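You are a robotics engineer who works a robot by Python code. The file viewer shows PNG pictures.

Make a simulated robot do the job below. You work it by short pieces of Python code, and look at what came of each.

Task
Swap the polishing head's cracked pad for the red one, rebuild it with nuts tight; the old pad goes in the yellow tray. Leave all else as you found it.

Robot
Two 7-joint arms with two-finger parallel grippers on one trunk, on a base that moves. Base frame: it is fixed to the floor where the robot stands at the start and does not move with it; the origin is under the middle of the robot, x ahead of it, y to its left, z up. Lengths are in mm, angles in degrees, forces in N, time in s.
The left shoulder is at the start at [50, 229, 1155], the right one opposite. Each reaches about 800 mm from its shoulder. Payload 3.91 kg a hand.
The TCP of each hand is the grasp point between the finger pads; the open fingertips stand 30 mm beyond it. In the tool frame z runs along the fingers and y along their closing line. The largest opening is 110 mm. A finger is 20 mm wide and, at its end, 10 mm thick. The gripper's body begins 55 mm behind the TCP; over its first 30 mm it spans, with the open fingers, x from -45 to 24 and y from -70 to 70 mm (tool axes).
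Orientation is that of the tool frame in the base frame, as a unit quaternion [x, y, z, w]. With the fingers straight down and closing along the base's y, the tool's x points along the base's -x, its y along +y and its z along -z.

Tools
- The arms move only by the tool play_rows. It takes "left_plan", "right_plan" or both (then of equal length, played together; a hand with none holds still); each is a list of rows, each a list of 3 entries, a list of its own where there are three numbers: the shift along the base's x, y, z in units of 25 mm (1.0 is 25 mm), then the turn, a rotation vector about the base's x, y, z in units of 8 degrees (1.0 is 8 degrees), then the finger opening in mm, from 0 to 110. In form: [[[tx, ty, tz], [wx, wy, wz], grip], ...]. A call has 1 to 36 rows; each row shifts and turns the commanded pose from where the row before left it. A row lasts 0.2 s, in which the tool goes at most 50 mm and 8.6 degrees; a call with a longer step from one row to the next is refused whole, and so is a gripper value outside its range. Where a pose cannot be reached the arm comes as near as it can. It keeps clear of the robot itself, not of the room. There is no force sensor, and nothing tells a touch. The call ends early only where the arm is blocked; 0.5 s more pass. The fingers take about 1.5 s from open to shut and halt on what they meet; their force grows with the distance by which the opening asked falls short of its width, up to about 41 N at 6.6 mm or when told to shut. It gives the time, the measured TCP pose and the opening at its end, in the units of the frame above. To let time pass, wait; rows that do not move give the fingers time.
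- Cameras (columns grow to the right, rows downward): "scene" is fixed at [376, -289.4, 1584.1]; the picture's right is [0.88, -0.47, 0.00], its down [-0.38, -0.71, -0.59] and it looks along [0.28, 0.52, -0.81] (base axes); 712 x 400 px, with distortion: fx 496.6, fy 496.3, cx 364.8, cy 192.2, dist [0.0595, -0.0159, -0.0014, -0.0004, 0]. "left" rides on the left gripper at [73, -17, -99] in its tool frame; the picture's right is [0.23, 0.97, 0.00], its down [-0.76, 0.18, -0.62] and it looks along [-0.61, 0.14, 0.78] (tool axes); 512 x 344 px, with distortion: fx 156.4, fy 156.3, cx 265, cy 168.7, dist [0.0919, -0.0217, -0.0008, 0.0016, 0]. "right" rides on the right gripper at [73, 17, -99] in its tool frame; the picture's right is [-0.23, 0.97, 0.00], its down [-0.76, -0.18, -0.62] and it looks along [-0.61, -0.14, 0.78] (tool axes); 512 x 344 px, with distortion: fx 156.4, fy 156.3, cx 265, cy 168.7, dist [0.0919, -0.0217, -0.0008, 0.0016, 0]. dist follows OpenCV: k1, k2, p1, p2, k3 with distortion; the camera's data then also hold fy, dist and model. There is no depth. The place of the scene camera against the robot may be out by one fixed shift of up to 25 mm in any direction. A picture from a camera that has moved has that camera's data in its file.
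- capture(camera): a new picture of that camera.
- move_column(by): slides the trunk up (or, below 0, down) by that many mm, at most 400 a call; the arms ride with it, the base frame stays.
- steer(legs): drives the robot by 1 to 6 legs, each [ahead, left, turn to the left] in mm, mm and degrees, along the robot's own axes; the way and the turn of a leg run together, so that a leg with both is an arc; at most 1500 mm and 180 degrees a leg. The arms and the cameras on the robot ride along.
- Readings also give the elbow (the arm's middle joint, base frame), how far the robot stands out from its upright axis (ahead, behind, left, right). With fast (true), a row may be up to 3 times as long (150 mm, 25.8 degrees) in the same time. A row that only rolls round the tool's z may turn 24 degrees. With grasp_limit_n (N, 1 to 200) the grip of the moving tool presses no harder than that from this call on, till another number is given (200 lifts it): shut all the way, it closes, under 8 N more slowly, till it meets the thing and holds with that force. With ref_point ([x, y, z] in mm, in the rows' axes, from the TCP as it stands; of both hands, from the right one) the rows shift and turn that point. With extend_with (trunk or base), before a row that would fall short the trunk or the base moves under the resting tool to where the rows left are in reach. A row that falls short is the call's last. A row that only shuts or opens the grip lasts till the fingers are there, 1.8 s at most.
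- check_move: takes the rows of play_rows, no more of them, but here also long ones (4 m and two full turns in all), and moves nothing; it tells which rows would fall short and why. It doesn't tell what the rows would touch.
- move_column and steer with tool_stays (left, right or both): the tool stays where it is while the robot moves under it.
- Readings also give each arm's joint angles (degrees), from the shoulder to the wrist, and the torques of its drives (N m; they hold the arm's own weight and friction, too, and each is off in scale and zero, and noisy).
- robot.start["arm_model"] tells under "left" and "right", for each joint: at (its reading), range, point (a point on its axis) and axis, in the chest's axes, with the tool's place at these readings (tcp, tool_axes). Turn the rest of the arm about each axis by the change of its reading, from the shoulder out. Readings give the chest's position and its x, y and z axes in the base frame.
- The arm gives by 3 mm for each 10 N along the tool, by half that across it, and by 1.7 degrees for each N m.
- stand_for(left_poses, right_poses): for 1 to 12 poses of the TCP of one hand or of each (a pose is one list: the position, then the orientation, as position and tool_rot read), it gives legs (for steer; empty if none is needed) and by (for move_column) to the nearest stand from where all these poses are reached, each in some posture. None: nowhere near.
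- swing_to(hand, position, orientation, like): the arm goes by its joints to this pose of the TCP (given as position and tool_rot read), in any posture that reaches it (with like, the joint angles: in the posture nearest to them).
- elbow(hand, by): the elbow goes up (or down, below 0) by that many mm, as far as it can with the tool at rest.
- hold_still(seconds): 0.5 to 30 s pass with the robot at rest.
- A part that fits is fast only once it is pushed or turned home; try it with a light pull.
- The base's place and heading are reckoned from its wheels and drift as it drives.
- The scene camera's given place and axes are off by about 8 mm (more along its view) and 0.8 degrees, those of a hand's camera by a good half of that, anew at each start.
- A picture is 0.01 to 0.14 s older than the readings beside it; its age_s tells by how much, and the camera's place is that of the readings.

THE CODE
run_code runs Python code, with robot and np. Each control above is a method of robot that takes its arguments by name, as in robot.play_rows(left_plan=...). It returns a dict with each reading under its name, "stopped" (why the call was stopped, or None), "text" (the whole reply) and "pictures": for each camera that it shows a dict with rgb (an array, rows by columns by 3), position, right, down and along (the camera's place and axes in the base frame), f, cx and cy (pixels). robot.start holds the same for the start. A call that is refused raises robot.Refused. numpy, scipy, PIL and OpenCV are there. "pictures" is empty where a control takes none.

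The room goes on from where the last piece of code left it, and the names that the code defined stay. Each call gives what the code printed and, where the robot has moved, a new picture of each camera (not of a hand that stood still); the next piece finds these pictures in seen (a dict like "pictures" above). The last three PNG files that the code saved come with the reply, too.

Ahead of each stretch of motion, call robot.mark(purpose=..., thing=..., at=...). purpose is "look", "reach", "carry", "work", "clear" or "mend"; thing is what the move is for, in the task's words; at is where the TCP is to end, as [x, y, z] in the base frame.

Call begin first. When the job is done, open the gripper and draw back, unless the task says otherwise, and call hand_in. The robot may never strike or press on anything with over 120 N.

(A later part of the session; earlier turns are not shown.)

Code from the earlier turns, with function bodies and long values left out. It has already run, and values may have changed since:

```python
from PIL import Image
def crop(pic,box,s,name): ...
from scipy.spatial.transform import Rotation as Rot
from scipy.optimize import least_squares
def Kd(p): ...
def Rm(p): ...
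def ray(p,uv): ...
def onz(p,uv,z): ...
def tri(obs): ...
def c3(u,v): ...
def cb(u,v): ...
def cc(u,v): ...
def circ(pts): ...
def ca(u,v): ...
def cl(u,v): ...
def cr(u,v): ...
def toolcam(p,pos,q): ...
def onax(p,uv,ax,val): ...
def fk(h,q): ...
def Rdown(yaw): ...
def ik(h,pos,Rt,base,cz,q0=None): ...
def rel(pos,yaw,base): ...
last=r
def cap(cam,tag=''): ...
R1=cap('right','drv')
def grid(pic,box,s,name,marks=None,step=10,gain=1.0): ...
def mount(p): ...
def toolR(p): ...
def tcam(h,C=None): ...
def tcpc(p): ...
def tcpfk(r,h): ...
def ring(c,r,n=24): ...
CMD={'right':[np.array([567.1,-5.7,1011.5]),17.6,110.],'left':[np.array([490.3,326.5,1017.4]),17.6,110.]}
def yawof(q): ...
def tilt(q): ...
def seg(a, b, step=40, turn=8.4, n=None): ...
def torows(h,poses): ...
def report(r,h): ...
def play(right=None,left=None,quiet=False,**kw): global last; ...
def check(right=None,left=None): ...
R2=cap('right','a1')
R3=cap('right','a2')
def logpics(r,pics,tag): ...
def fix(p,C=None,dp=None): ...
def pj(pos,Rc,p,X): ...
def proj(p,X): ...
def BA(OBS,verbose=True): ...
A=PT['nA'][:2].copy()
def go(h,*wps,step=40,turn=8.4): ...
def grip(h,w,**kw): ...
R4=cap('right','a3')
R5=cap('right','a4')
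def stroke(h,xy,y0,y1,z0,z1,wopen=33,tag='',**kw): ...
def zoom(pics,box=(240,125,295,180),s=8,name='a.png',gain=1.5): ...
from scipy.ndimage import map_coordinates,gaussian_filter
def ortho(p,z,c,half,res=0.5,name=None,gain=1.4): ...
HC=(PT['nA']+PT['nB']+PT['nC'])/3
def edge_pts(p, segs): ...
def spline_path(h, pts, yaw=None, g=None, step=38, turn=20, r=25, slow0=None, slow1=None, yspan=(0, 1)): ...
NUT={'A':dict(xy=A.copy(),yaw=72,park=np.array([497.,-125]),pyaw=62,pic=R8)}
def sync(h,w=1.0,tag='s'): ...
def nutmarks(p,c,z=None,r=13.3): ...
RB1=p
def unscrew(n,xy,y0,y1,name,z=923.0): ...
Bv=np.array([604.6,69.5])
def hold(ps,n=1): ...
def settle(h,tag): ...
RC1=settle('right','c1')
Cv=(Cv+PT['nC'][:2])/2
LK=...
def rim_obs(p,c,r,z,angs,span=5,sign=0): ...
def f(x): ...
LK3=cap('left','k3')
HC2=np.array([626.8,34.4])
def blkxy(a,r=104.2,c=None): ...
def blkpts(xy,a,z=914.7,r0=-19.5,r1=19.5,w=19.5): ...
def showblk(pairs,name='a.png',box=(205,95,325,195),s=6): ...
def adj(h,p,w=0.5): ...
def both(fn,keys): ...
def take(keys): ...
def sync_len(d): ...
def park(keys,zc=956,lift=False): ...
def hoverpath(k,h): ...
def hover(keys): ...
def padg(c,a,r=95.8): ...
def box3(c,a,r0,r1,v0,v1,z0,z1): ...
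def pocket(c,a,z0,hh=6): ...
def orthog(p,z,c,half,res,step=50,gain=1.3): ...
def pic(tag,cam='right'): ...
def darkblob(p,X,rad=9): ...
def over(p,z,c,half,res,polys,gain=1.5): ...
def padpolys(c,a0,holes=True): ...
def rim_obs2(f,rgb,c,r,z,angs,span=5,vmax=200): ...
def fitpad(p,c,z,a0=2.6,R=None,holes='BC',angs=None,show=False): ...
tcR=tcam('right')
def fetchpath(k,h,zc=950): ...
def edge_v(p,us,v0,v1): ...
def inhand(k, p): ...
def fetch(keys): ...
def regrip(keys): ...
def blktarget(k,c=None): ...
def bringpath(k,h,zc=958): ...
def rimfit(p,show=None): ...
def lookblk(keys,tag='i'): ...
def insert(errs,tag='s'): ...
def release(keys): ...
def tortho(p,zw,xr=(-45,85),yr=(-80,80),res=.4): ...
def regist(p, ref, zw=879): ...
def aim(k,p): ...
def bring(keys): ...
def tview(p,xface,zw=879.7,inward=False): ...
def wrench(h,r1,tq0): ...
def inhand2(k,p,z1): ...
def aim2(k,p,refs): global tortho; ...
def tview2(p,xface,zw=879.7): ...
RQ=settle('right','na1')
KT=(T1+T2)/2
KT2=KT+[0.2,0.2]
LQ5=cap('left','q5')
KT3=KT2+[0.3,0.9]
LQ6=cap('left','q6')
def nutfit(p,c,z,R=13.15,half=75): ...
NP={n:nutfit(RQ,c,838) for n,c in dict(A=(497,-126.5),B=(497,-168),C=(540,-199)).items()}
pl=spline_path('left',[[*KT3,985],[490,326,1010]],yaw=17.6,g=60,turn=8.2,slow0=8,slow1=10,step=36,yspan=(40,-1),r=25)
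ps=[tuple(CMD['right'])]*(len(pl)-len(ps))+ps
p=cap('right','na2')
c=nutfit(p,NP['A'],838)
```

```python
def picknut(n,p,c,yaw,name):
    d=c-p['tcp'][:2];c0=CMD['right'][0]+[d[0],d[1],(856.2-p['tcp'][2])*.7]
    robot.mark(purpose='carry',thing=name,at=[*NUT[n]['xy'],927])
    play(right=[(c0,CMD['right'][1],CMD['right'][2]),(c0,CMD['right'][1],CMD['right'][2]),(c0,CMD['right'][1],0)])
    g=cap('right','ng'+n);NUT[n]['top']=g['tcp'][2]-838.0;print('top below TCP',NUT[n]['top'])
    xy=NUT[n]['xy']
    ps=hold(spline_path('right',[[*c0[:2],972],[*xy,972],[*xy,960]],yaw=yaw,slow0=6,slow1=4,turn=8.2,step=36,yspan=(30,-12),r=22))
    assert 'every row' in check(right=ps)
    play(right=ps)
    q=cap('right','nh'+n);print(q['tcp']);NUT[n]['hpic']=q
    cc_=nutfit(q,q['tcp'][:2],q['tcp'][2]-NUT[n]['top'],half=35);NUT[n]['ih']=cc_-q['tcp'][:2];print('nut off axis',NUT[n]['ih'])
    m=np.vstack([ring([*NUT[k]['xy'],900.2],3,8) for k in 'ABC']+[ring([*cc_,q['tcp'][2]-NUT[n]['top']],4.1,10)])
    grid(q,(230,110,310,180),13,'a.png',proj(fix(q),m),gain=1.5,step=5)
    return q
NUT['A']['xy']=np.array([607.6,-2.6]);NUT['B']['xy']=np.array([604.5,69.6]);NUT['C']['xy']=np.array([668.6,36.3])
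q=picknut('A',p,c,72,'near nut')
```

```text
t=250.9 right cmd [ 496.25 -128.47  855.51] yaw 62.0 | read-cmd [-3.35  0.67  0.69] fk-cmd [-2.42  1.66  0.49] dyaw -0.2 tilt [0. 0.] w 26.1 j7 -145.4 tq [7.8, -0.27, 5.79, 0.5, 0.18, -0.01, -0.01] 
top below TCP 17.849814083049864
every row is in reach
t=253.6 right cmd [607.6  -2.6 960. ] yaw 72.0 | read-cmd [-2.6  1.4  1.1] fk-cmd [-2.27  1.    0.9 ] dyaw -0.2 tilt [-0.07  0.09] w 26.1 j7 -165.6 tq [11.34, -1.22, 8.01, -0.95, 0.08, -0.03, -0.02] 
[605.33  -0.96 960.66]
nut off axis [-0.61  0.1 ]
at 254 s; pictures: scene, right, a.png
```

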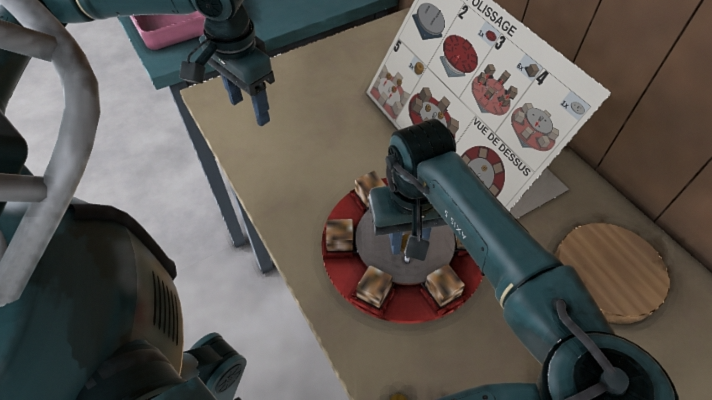

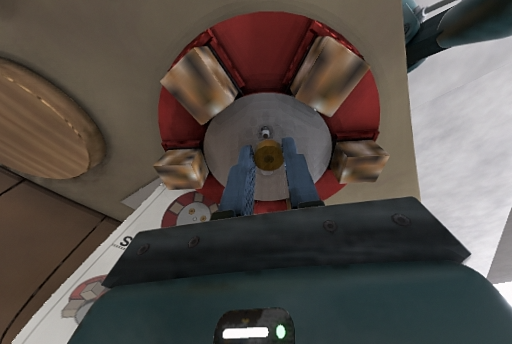

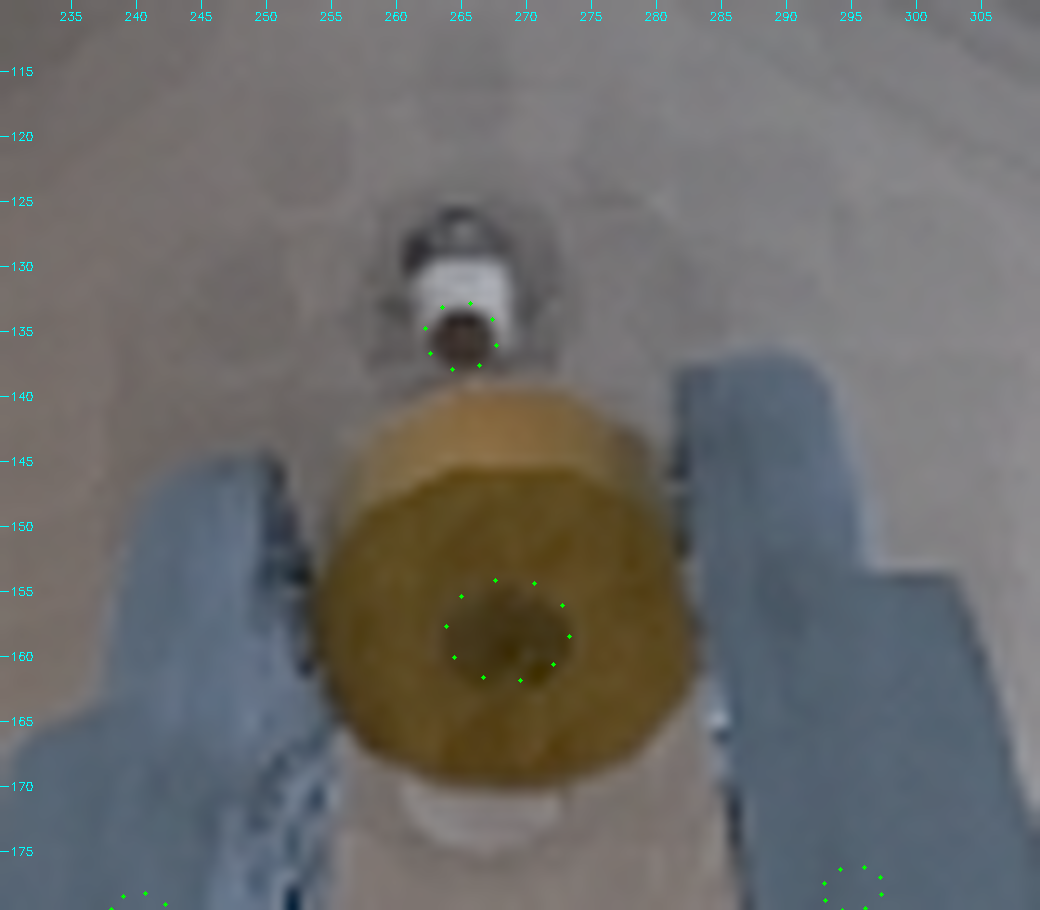

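```python
def platefit(p):
    f=fix(p);e=rim_obs2(f,p['rgb'],HC2,79.6,886.8,range(0,360,4),span=3.5,vmax=200)
    im=p['rgb'].astype(float);pts=[]
    for uv in e:
        W=onz(f,uv,886.8);d=(W[:2]-HC2)/np.linalg.norm(W[:2]-HC2)
        if ((W-f['position'])@f['along'])<40: continue
        a,b=proj(f,[[*(W[:2]-2.5*d),886.8],[*(W[:2]+2.5*d),886.8]])
        ca_,cb_=[np.array([map_coordinates(im[...,k],[[x[1]],[x[0]]],order=1)[0] for k in range(3)]) for x in (a,b)]
        if ca_.mean()>cb_.mean()+12 and abs(ca_[0]-ca_[2])<22: pts.append(W[:2])
    pts=np.array(pts);s=least_squares(lambda x:np.linalg.norm(pts-x,axis=1)-79.6,HC2,loss='cauchy',f_scale=.3)
    print('plate',s.x,len(pts),np.median(np.abs(s.fun)).round(2));return s.x
def lower1(n,stud_uv,hole_uv):
    q=NUT[n]['hpic'];f=fix(q)
    S_=onz(f,stud_uv,900.2)[:2];ih=onz(f,hole_uv,q['tcp'][2]-NUT[n]['top'])[:2]-q['tcp'][:2]
    NUT[n]['ih']=ih;NUT[n]['rel']=S_-platefit(q);print('stud',S_,'nut off axis',ih)
    adj('right',q,1.0);T=S_-ih
    play(right=hold(spline_path('right',[[*T,950],[*T,900.2+17+NUT[n]['top']+3]],step=8,slow1=3)))
    p=cap('right','nl'+n);S2=platefit(p)+NUT[n]['rel'];NUT[n]['lpic']=p
    NUT[n]['e']=S2-ih-p['tcp'][:2];print(p['tcp'],'go by (plate)',NUT[n]['e'],'go by (readings)',T-p['tcp'][:2])
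    grid(p,(230,110,310,180),13,'a.png',proj(fix(p),np.vstack([ring([*S2,887],4,12)])),gain=1.5,step=5)
lower1('A',(265.2,135.7),(268.3,158.5))
```

```text
plate [626.34  33.87] 46 0.28
stud [607.56  -2.2 ] nut off axis [-0.17  0.36]
t=254.8 right cmd [607.74  -2.56 938.05] yaw 72.0 | read-cmd [ 1.16  0.66 -0.05] fk-cmd [ 0.37 -0.48  0.43] dyaw -0.2 tilt [-0.07  0.09] w 26.1 j7 -166.0 tq [11.52, -1.15, 8.0, -0.78, 0.2, 0.0, 0.03] 
plate [626.57  33.77] 48 0.27
[608.79  -2.84 938.36] go by (plate) [-0.84  0.17] go by (readings) [-1.06  0.28]
at 255 s; pictures: scene, right, a.png
```

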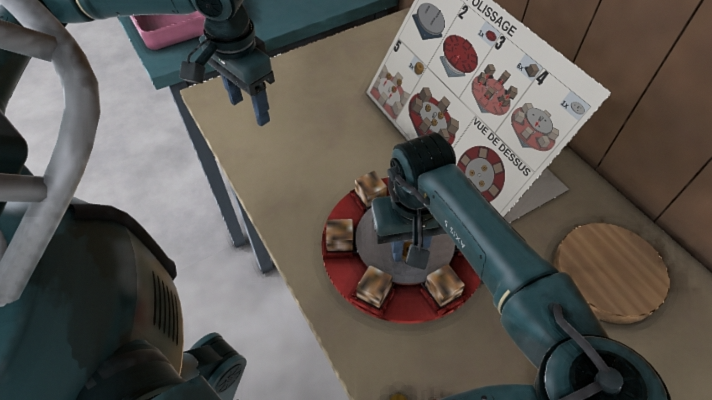

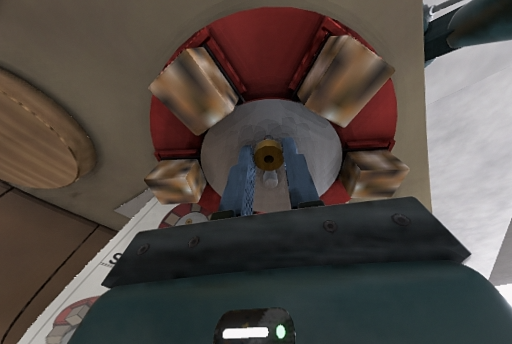

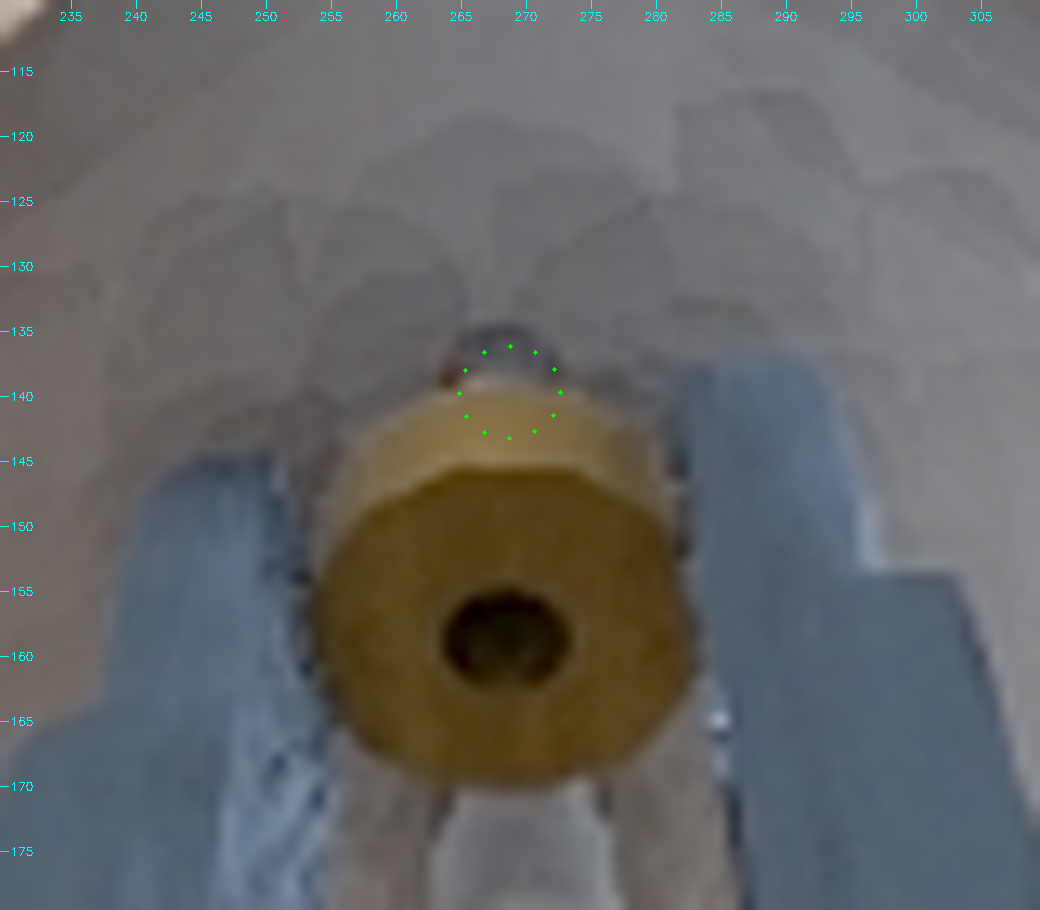

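```python
def lower2(n,name,e=None):
    e=NUT[n]['e'] if e is None else e;c=CMD['right'][0];T=c[:2]+e;dz=NUT[n]['lpic']['tcp'][2]-c[2]
    zt=908.3+NUT[n]['top']
    robot.mark(purpose='work',thing=name,at=[*T,903.8+NUT[n]['top']])
    play(right=go('right',([*T,c[2]-.5],None,None),([*T,zt-1.8-dz],None,None,dict(step=2.4))))
    p=cap('right','ns'+n);print(p['tcp'],'nut top',p['tcp'][2]-NUT[n]['top'])
    zoom([NUT[n]['lpic'],p],gain=2);return p
p=lower2('A','near nut')
```

```text
t=256.4 right cmd [606.9   -2.39 924.04] yaw 72.0 | read-cmd [ 1.5   1.29 13.26] fk-cmd [ 1.19  3.85 13.68] dyaw -0.1 tilt [0.21 0.29] w 25.2 j7 -166.2 tq [3.26, -0.96, -1.37, -1.66, -0.7, -0.43, -0.04] 
[608.66  -0.33 937.49] nut top 919.644465862405
at 256 s; pictures: scene, a.png
```

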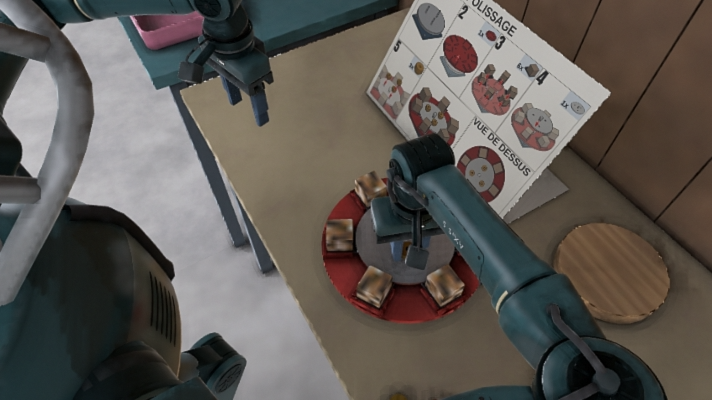

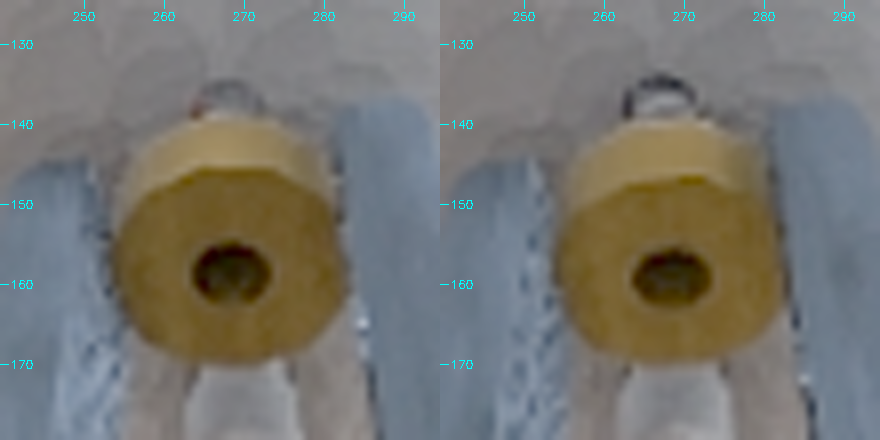

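```python
c=CMD['right'][0].copy()
robot.mark(purpose='mend',thing='near nut',at=[*c[:2],947])
play(right=go('right',([*c[:2],947],None,None,dict(step=6))))
p=cap('right','nm');print(p['tcp'])
def nutmodel(tc,cx,cy,ztop,pitch,R=13.2,hh=11.8):
    Q=Rot.from_euler('y',pitch,degrees=True).as_matrix();c0=np.array([cx,cy,ztop])
    pts=np.vstack([ring([0,0,0],R,20),ring([0,0,0],4.1,10),ring([0,0,hh],R,20)[[0,1,2,3,17,18,19]]])
    return proj(tc,pts@Q.T+c0)
a=grid(NUT['A']['lpic'],(245,128,292,178),13,None,nutmodel(tcR,*onz(tcR,(268.3,158.7),17.85),0),gain=1.8,step=5)
b=grid(p,(245,128,292,178),13,None,nutmodel(tcR,*onz(tcR,(268.3,159.2),17.85),10),gain=1.8,step=5)
Image.fromarray(np.hstack([a,b])).save('a.png')
```

```text
t=257.6 right cmd [606.9   -2.39 947.  ] yaw 72.0 | read-cmd [2.6  0.49 0.9 ] fk-cmd [ 1.33 -0.06  0.62] dyaw -0.2 tilt [-0.03 -0.16] w 24.9 j7 -166.2 tq [11.73, -1.14, 8.3, -1.2, 0.18, 0.0, -0.03] 
[609.07  -2.29 947.33]
at 258 s; pictures: scene, right, a.png
```

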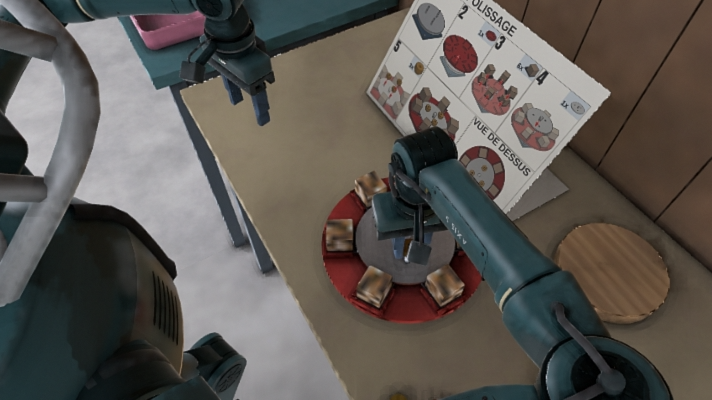

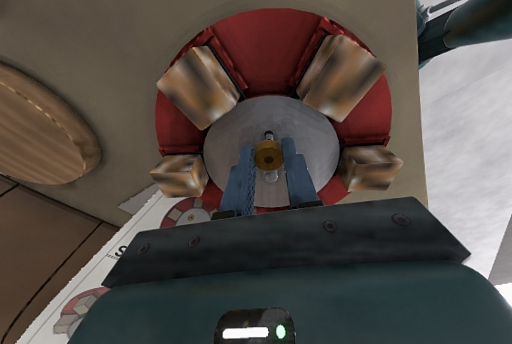

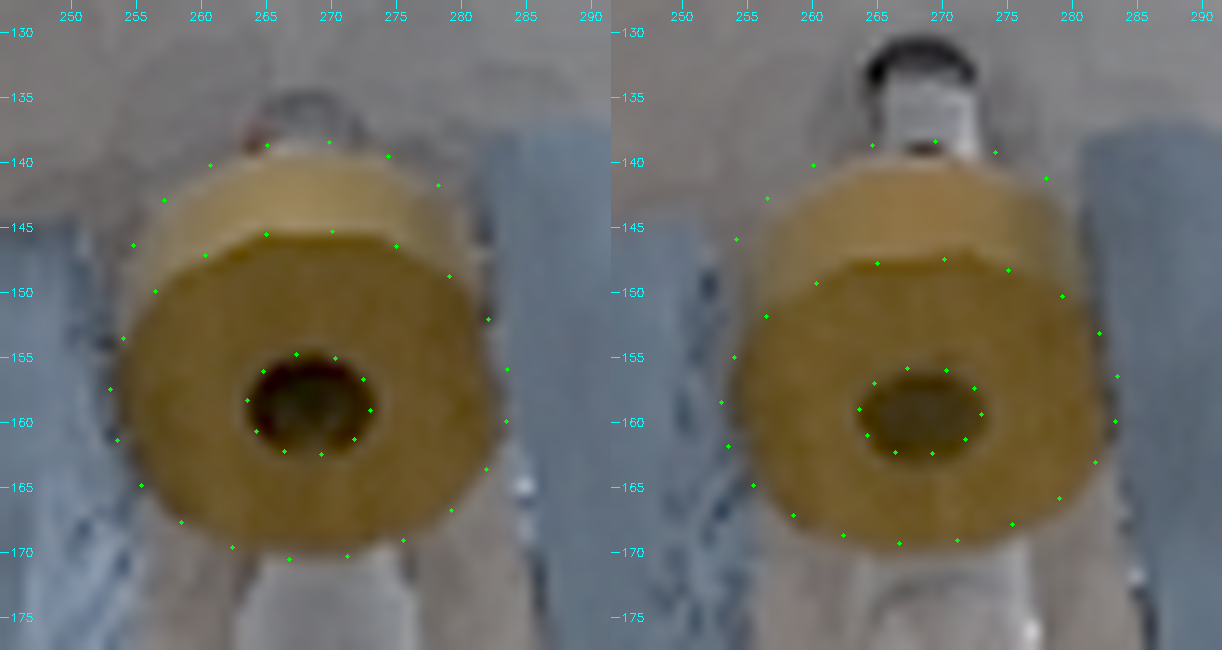

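```python
adj('right',p,.8)
M=np.array([584.,32])
robot.mark(purpose='mend',thing='near nut',at=[*M,922])
ps=spline_path('right',[[607,-2.5,952],[*M,952],[*M,922.0]],step=14,slow0=6,slow1=2,r=12)
assert 'every row' in check(right=ps)
play(right=ps)
p1=cap('right','nm1');print(p1['tcp'])
grip('right',30)
p2=cap('right','nm2');print(p2['tcp'])
cN=nutfit(p2,p2['tcp'][:2],905,half=45);print('in tool',Rdown(72)[:2,:2].T@(cN-p2['tcp'][:2]))
Image.fromarray(np.hstack([grid(q_,(245,128,292,178),13,None,nutmarks(p2,cN,905),gain=1.8,step=5) for q_ in (p1,p2)])).save('a.png')
```

```text
every row is in reach
t=259.2 right cmd [584.  32. 922.] yaw 72.0 | read-cmd [ 1.8 -0.4  3.1] fk-cmd [-0.02 -0.2   3.51] dyaw -0.3 tilt [0.21 0.29] w 24.9 j7 -159.9 tq [8.6, -0.66, 4.71, -0.75, 0.14, -0.24, 0.04] 
[584.78  31.82 925.03]
t=259.9 right cmd [584.  32. 922.] yaw 72.0 | read-cmd [ 1.  -1.2 -1.7] fk-cmd [-0.59 -0.73 -0.63] dyaw -0.2 tilt [ 0.07 -0.09] w 29.7 j7 -159.8 tq [11.42, -0.92, 7.81, -0.85, 0.23, 0.06, -0.06] 
[584.09  31.11 920.39]
in tool [-0.98 -0.21]
at 260 s; pictures: scene, right, a.png
```

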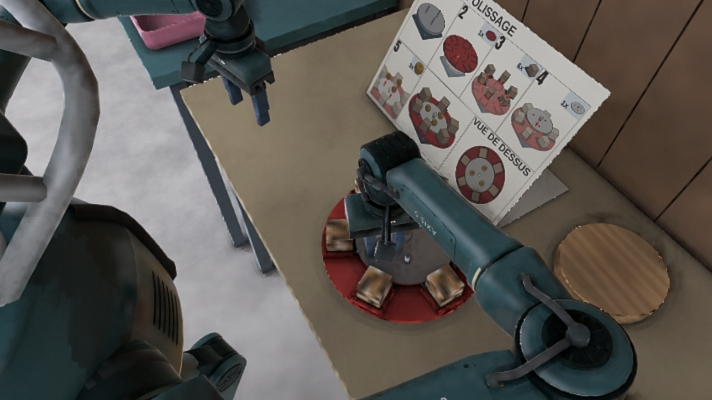

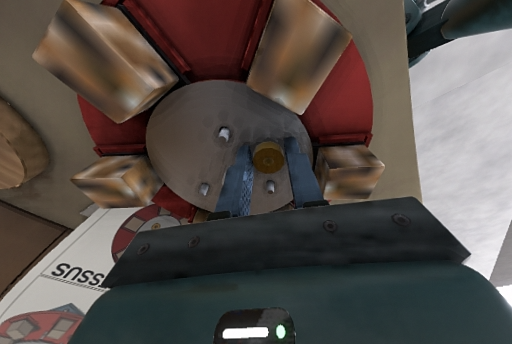

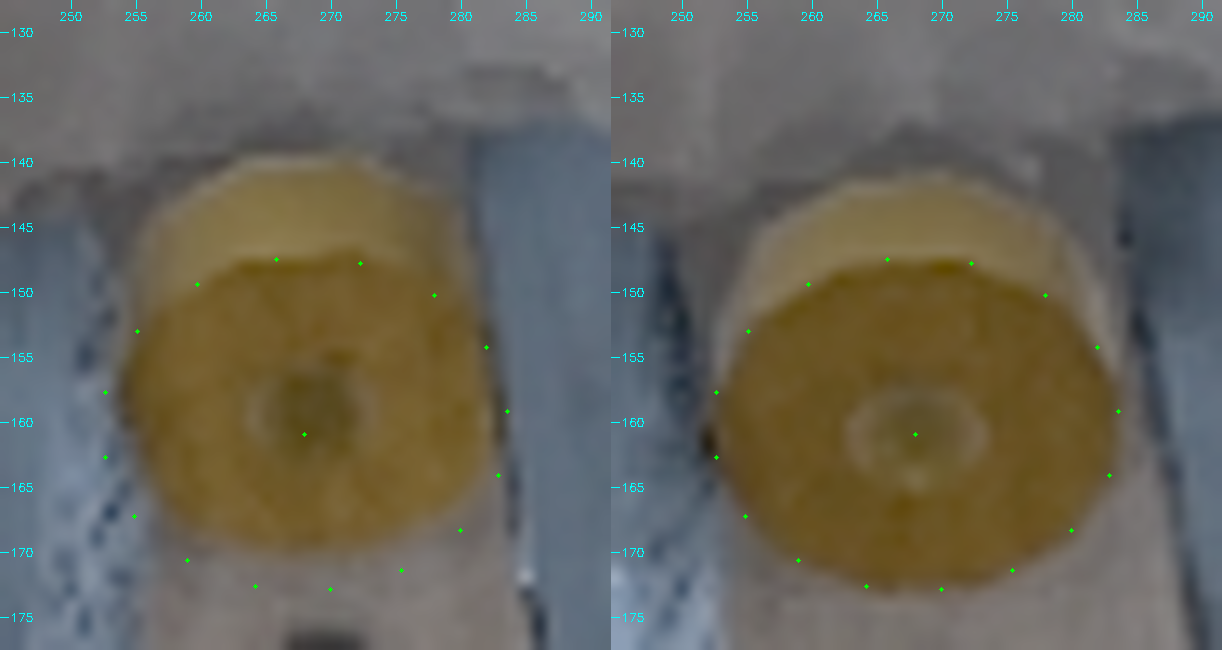

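```python
c0=CMD['right'][0]+[0,0.3,1.8]
play(right=[(c0,72,30),(c0,72,0)])
g=cap('right','ngA2');NUT['A']['bot']=g['tcp'][2]-888.1;NUT['A']['top']=NUT['A']['bot']-18.4;print(g['tcp'],NUT['A']['top'])
adj('right',g,.5)
xy=np.array([607.5,-2.4])
robot.mark(purpose='carry',thing='near nut',at=[*xy,925])
play(right=hold(spline_path('right',[[*c0[:2],957],[*xy,957],[*xy,956]],step=14,slow0=5,slow1=3,r=12)))
q=cap('right','nhA2');NUT['A']['hpic']=q;print(q['tcp'])
cc_=nutfit(q,q['tcp'][:2],q['tcp'][2]-NUT['A']['top'],half=35);print(cc_-q['tcp'][:2])
m=np.vstack([ring([*xy,901],3,8),ring([*cc_,q['tcp'][2]-NUT['A']['top']],4.1,10)])
grid(q,(245,120,292,178),16,'a.png',proj(fix(q),m),gain=1.8,step=5)
# stud tips' height and the plate's level from pictures on both sides
for nm,ps_ in (('tight',[R2,R3,R1]),('loose',[LK,pic('nhA'),pic('nlA'),pic('nm2'),pic('nm')])):
    E=[(fix(p_),rim_obs(p_,HC,80,887,range(0,360,6),sign=-1)) for p_ in ps_]
    for fp,e in E:
        s=least_squares(lambda x:np.array([np.linalg.norm(onz(fp,uv,x[2])[:2]-x[:2])-79.6 for uv in e]),[*HC[:2],887],loss='cauchy',f_scale=.4);print(nm,fp['tag'],s.x)
```

```text
t=260.5 right cmd [584.   32.3 923.8] yaw 72.0 | read-cmd [ 0.4 -2.  -0.8] fk-cmd [ 0.65 -0.93 -0.9 ] dyaw -0.2 tilt [0. 0.] w 25.1 j7 -159.8 tq [11.4, 0.02, 7.79, -0.76, 0.17, -0.02, 0.0] 
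[584.65  30.84 922.62] 16.11992878962301
t=262.2 right cmd [607.5  -2.4 956. ] yaw 72.0 | read-cmd [-1.2 -0.7 -0.4] fk-cmd [-0.59 -0.49  0.44] dyaw -0.1 tilt [0. 0.] w 25.1 j7 -165.7 tq [10.98, -0.86, 7.81, -1.26, 0.15, 0.02, -0.01] 
[606.71  -3.37 955.98]
[-0.43  0.17]
tight a1 [626.77  34.3  886.94]
tight a2 [627.36  34.37 886.87]
tight drv [626.83  34.11 886.92]
loose k1 [627.17  34.07 886.47]
loose nhA [626.23  33.82 887.66]
loose nlA [626.61  33.72 887.31]
loose nm2 [626.19  34.02 886.76]
loose nm [626.2   33.85 887.72]
at 262 s; pictures: scene, right, a.png
```

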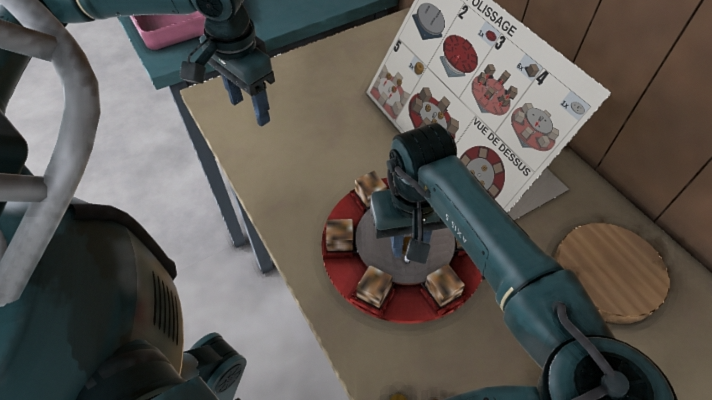

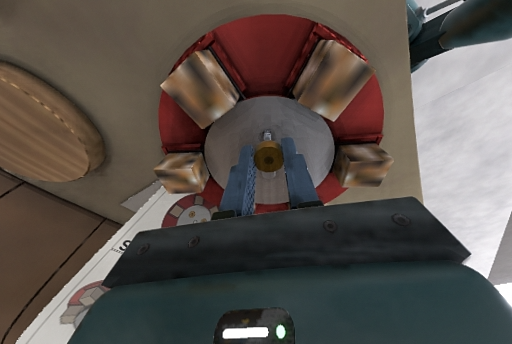

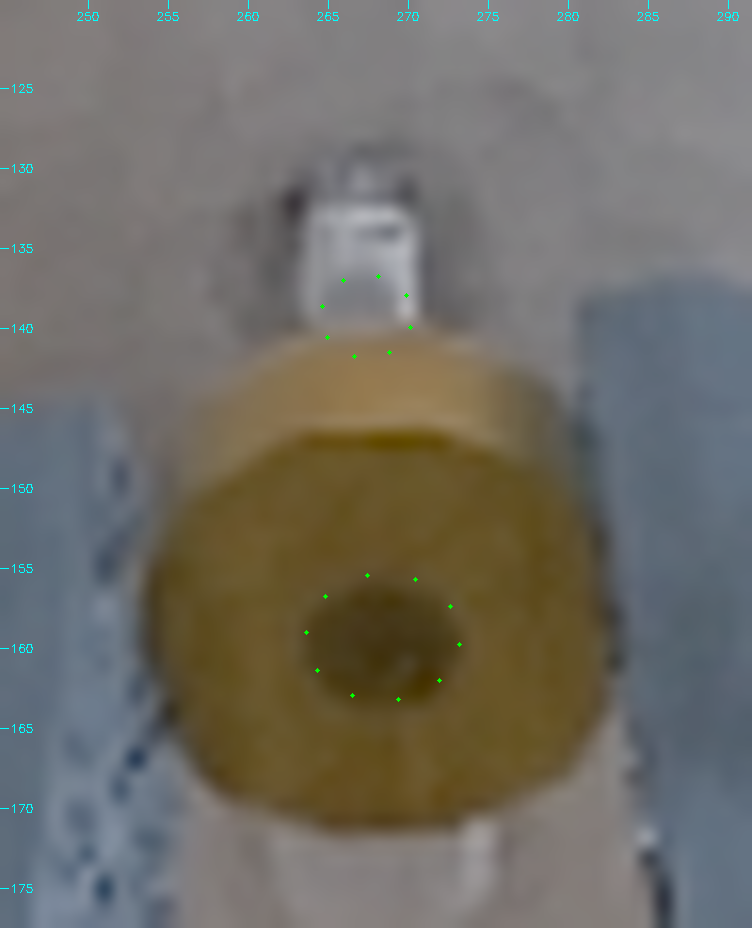

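```python
def lower1(n,stud_uv,hole_uv):
    q=NUT[n]['hpic'];f=fix(q)
    S_=onz(f,stud_uv,901.5)[:2];ih=onz(f,hole_uv,q['tcp'][2]-NUT[n]['top'])[:2]-q['tcp'][:2]
    NUT[n]['ih']=ih;pc=platefit(q);NUT[n]['rel']=S_-pc;print('stud',S_,'nut off axis',ih,'stud from plate',NUT[n]['rel'])
    adj('right',q,.8);T=S_-ih
    play(right=hold(spline_path('right',[[*T,948],[*T,901.5+NUT[n]['bot']+3.2]],step=7,slow1=3)))
    look2(n,T)
def look2(n,T):
    p=cap('right','nl'+n);S2=platefit(p)+NUT[n]['rel'];NUT[n]['lpic']=p
    NUT[n]['e']=S2-NUT[n]['ih']-p['tcp'][:2];print(p['tcp'],'go by (plate)',NUT[n]['e'],'go by (readings)',T-p['tcp'][:2])
    grid(p,(245,120,292,178),16,'a.png',proj(fix(p),np.vstack([ring([*S2,888],4,12)])),gain=1.5,step=5)
lower1('A',(267.0,139.3),(268.3,160.0))
```

```text
plate [626.9   33.95] 44 0.35
stud [607.73  -2.85] nut off axis [-0.01  0.62] stud from plate [-19.17 -36.79]
t=263.3 right cmd [607.74  -3.46 939.22] yaw 72.0 | read-cmd [ 0.66  1.46 -1.72] fk-cmd [ 1.01  1.14 -0.86] dyaw -0.2 tilt [ 0.07 -0.09] w 25.1 j7 -165.8 tq [11.0, -0.52, 7.59, -0.87, 0.05, -0.07, -0.05] 
plate [626.6   34.27] 48 0.3
[608.62  -2.07 937.8 ] go by (plate) [-1.18 -1.06] go by (readings) [-0.88 -1.39]
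at 263 s; pictures: scene, right, a.png
```

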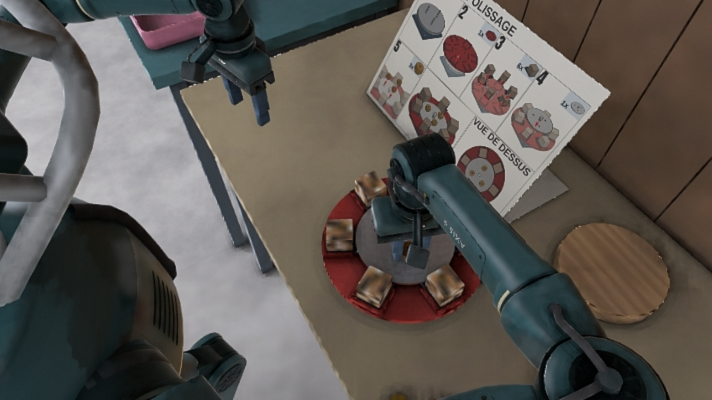

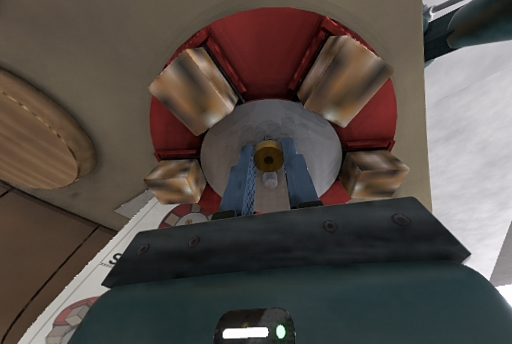

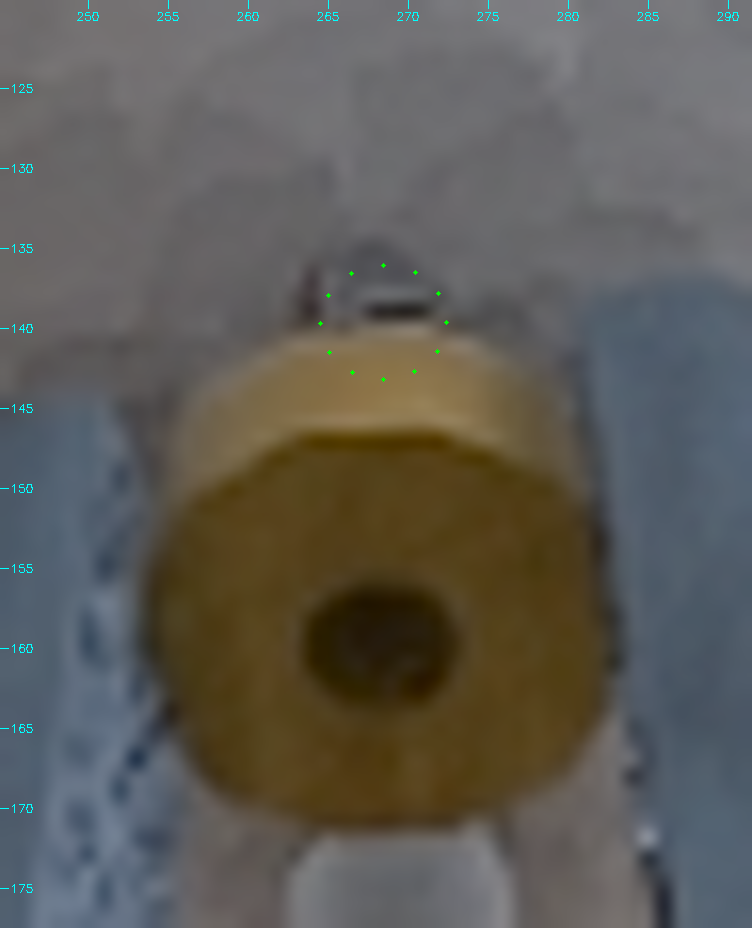

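```python
def touch(n,name,e,depth=3.0):
    c=CMD['right'][0];T=c[:2]+e;dz=NUT[n]['lpic']['tcp'][2]-c[2];zc=901.5+NUT[n]['bot']
    robot.mark(purpose='work',thing=name,at=[*T,903.8+NUT[n]['top']])
    play(right=hold(go('right',([*T,c[2]],None,None)))+go('right',([*T,c[2]],None,None),([*T,zc-depth-dz],None,None,dict(step=1.8)))[1:])
    p=cap('right','nt'+n);S2=platefit(p)+NUT[n]['rel']
    print(p['tcp'],'bottom over tip',round(p['tcp'][2]-zc,1),'off',S2-NUT[n]['ih']-p['tcp'][:2])
    zoom([NUT[n]['lpic'],p],gain=2);return p
p=touch('A','near nut',np.array([-1.1,-1.1]))
```

```text
t=264.6 right cmd [606.64  -4.56 934.44] yaw 72.0 | read-cmd [1.76 0.56 0.16] fk-cmd [0.72 1.52 1.29] dyaw -0.2 tilt [-0.03 -0.16] w 25.1 j7 -165.6 tq [11.21, -1.14, 7.82, -0.89, 0.19, -0.05, 0.03] 
plate [626.92  34.47] 47 0.42
[607.45  -3.5  935.15] bottom over tip -0.9 off [0.31 0.56]
at 265 s; pictures: scene, right, a.png
```

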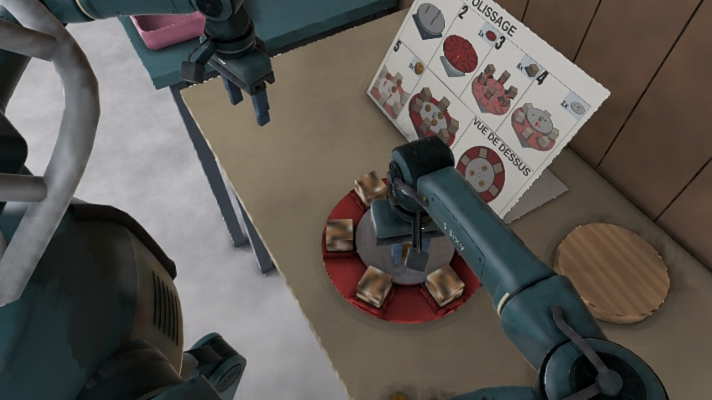

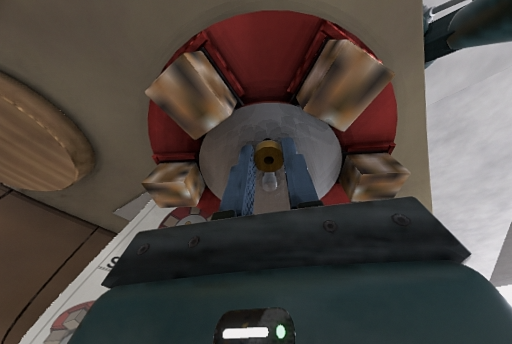

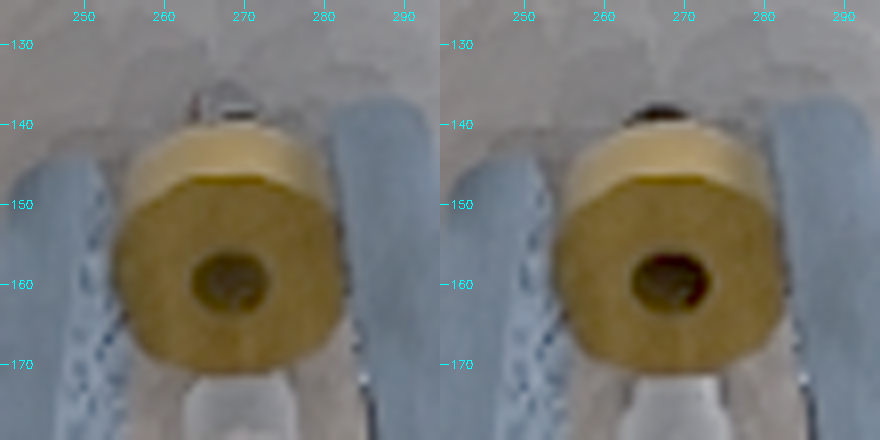

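```python
def sink(n,d,e=(0,0)):
    c=CMD['right'][0]
    play(right=go('right',(c+[e[0],e[1],-d],None,None,dict(step=2))))
    p=cap('right','nu'+n);S2=platefit(p)+NUT[n]['rel']
    print(p['tcp'],'bottom over tip',round(p['tcp'][2]-901.5-NUT[n]['bot'],1),'top',round(p['tcp'][2]-NUT[n]['top'],1),'off',S2-NUT[n]['ih']-p['tcp'][:2])
    zoom([NUT[n]['lpic'],p],gain=2);return p
p=sink('A',4,(0.1,0.3))
```

```text
t=265.4 right cmd [606.74  -4.26 930.44] yaw 72.0 | read-cmd [ 0.96  0.06 -0.14] fk-cmd [0.43 0.94 0.91] dyaw -0.4 tilt [ 0.11 -0.35] w 25.1 j7 -165.3 tq [11.21, -2.22, 8.19, -0.4, 0.37, -0.48, 0.0] 
plate [626.61  33.97] 43 0.22
[606.77  -3.42 931.19] bottom over tip -4.8 top 915.1 off [ 0.68 -0.02]
at 265 s; pictures: scene, right, a.png
```

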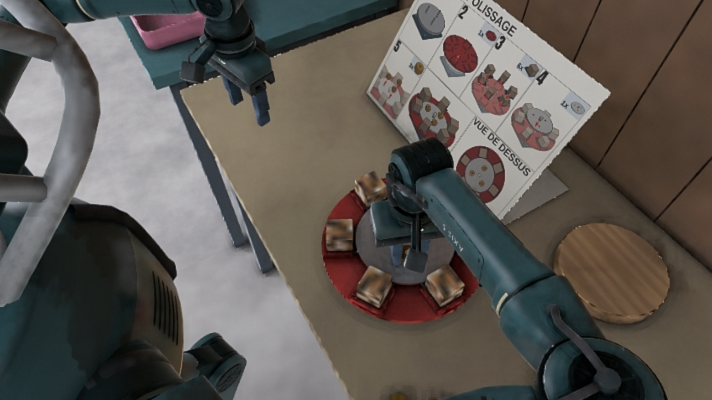

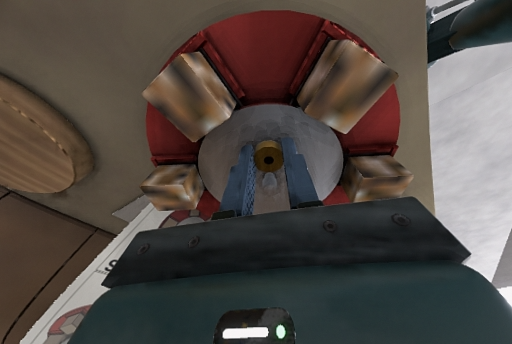

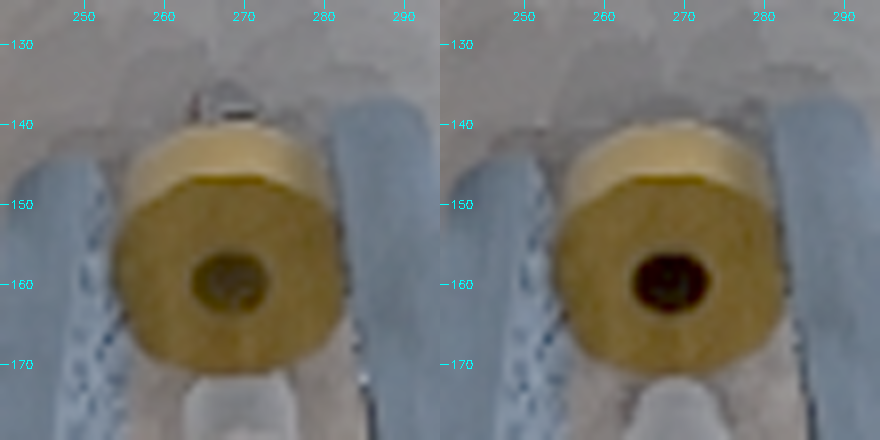

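```python
p=sink('A',7,(0.4,0.1))
```

```text
t=266.4 right cmd [607.14  -4.16 923.44] yaw 72.0 | read-cmd [-0.74  0.36  1.86] fk-cmd [0.16 0.43 2.58] dyaw -0.2 tilt [ 0.02 -0.41] w 25.1 j7 -165.5 tq [10.03, -2.16, 7.13, -0.57, 0.15, -0.68, 0.02] 
plate [626.57  34.  ] 42 0.24
[607.    -4.14 925.36] bottom over tip -10.7 top 909.2 off [0.42 0.74]
at 266 s; pictures: scene, right, a.png
```

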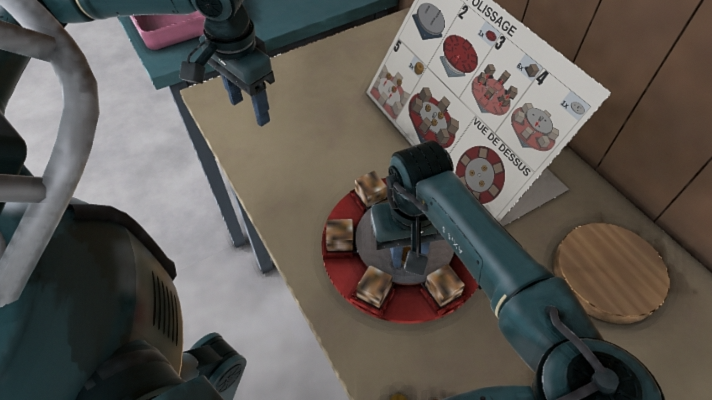

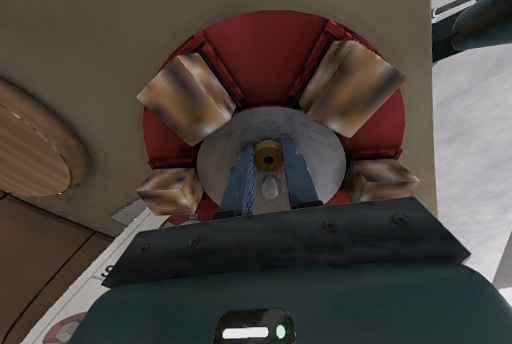

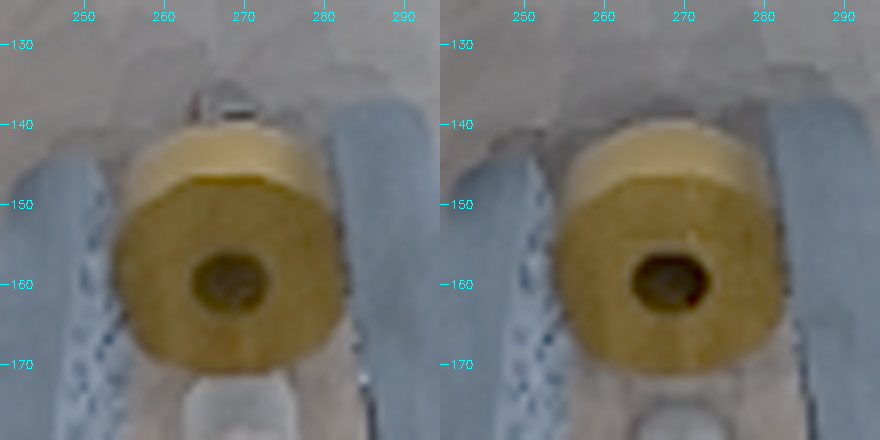

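```python
def state(n,p):
    print(n,'pose',p['tcp'],'w',p['w'],'j7 torque',last['right_joint torques'][6])
def turn_in(n,y1,dz,xy=None,turn=23.3):
    c=CMD['right'];xy=c[0][:2] if xy is None else xy
    play(right=go('right',([*xy,c[0][2]-dz],y1,0,dict(turn=turn))))
    p=cap('right','nw'+n);state(n,p);return p
axy=CMD['right'][0][:2]+[0.4,1.0]
p1=turn_in('A',-252,1.6,axy)
zoom([NUT['A']['lpic'],p1],gain=2)
```

```text
t=269.8 right cmd [607.54  -3.16 921.84] yaw -252.0 | read-cmd [-0.34  0.26  1.76] fk-cmd [-0.3  -0.82  3.31] dyaw -0.2 tilt [ 0.14 -0.39] w 25.1 j7 158.3 tq [9.86, -5.17, 8.56, -0.56, 0.7, -1.7, 0.06] 
A pose [607.67  -3.54 924.43] w 25.1 j7 torque 0.06
at 270 s; pictures: scene, right, a.png
```

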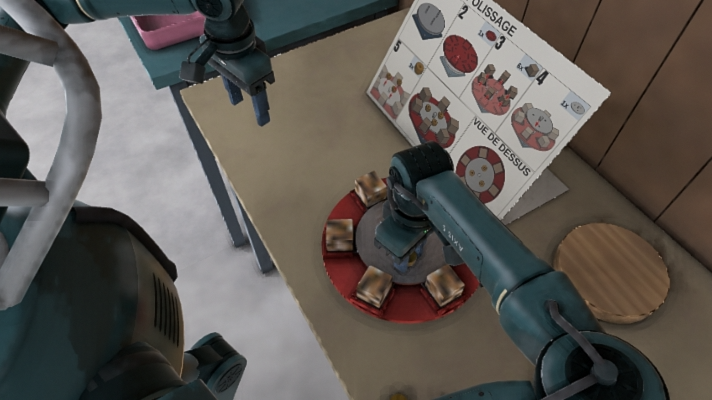

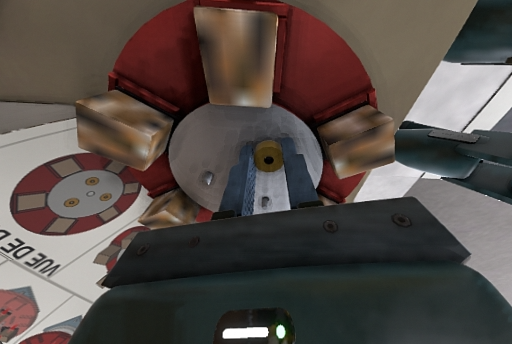

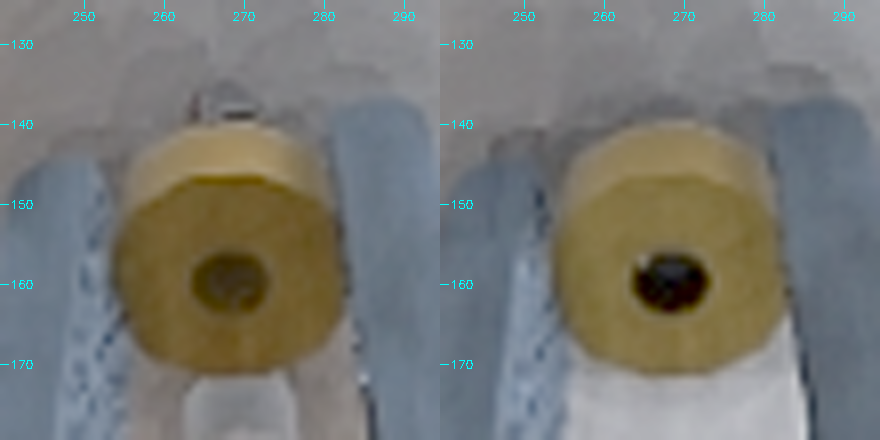

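```python
def side(tq0=(11.3,-1.0,7.9,-.85,.15,-.02,0)):
    w=wrench('right',last,np.array(tq0));F=Rdown(CMD['right'][1])@w[:3];print('force on tool',F,'moments',w[3:]);return F
F=side()
def stroke_in(n,xy,y0,y1,z0,dz=1.35):
    p=stroke('right',xy,y0,y1,z0,z0-dz,wopen=33,tag='nw'+n);state(n,p);return p
axy=CMD['right'][0][:2]+0.15*F[:2];print(axy)
p2=stroke_in('A',axy,72,-252,924.3);F=side()
zoom([R5,p1,p2],gain=2)
```

```text
force on tool [ -0.91 -13.42   5.29] moments [ 0.84 -0.62 -0.06]
[607.4   -5.17]
t=277.3 right cmd [607.4   -5.17 922.95] yaw -252.0 | read-cmd [-0.7   1.67 -0.45] fk-cmd [1.31 1.74 0.22] dyaw -0.4 tilt [0.14 0.18] w 25.2 j7 158.7 tq [11.12, 0.1, 6.41, -0.24, 0.52, 0.78, 0.03] 
A pose [607.71  -3.13 922.8 ] w 25.2 j7 torque 0.03
force on tool [2.44 5.73 0.04] moments [-0.15  0.27 -0.03]
at 277 s; pictures: scene, a.png
```

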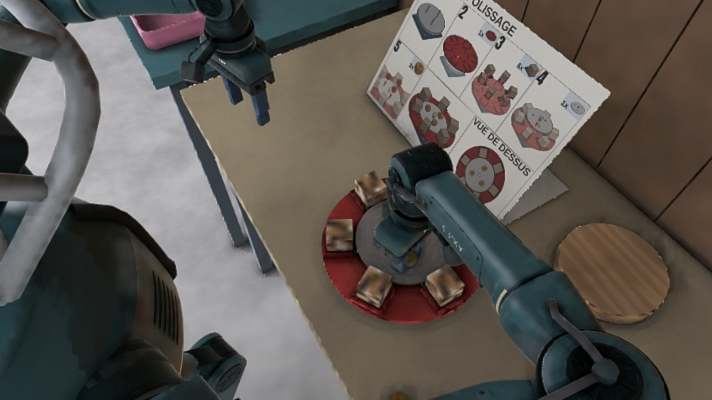

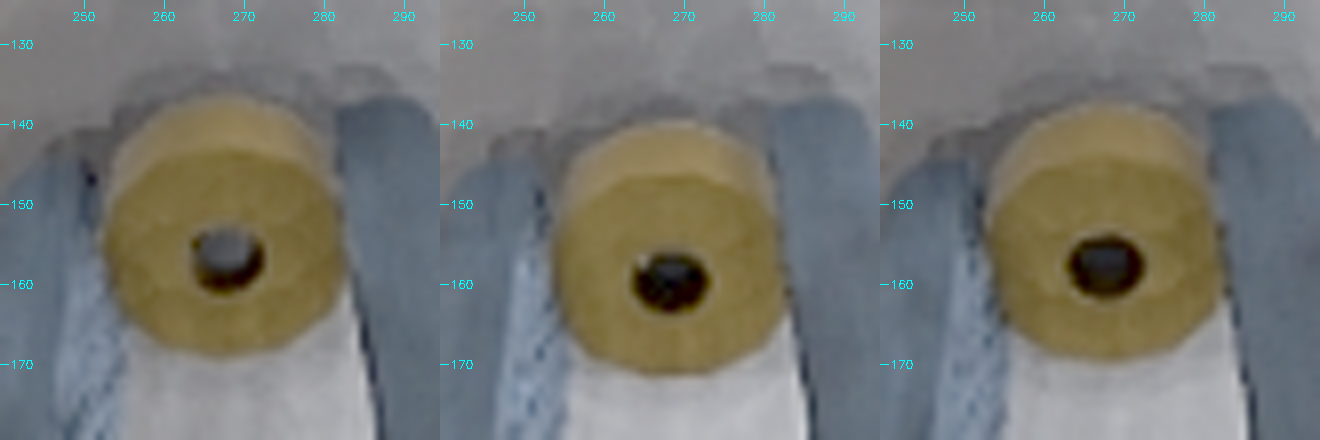

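```python
axy=np.array([607.65,-4.2])
p3=stroke_in('A',axy,72,-252,923.6);F=side()
zoom([R5,p2,p3],gain=2)
```

```text
t=284.7 right cmd [607.65  -4.2  922.25] yaw -252.0 | read-cmd [-0.15  1.6  -0.05] fk-cmd [-0.25  1.85  0.07] dyaw -0.2 tilt [-0.09  0.07] w 25.2 j7 158.2 tq [10.96, -2.06, 8.89, -0.56, 0.37, -0.6, 0.07] 
A pose [607.24  -2.53 922.11] w 25.2 j7 torque 0.07
force on tool [ 0.65 -3.64 -0.26] moments [ 0.08 -0.07 -0.07]
at 285 s; pictures: scene, a.png
```

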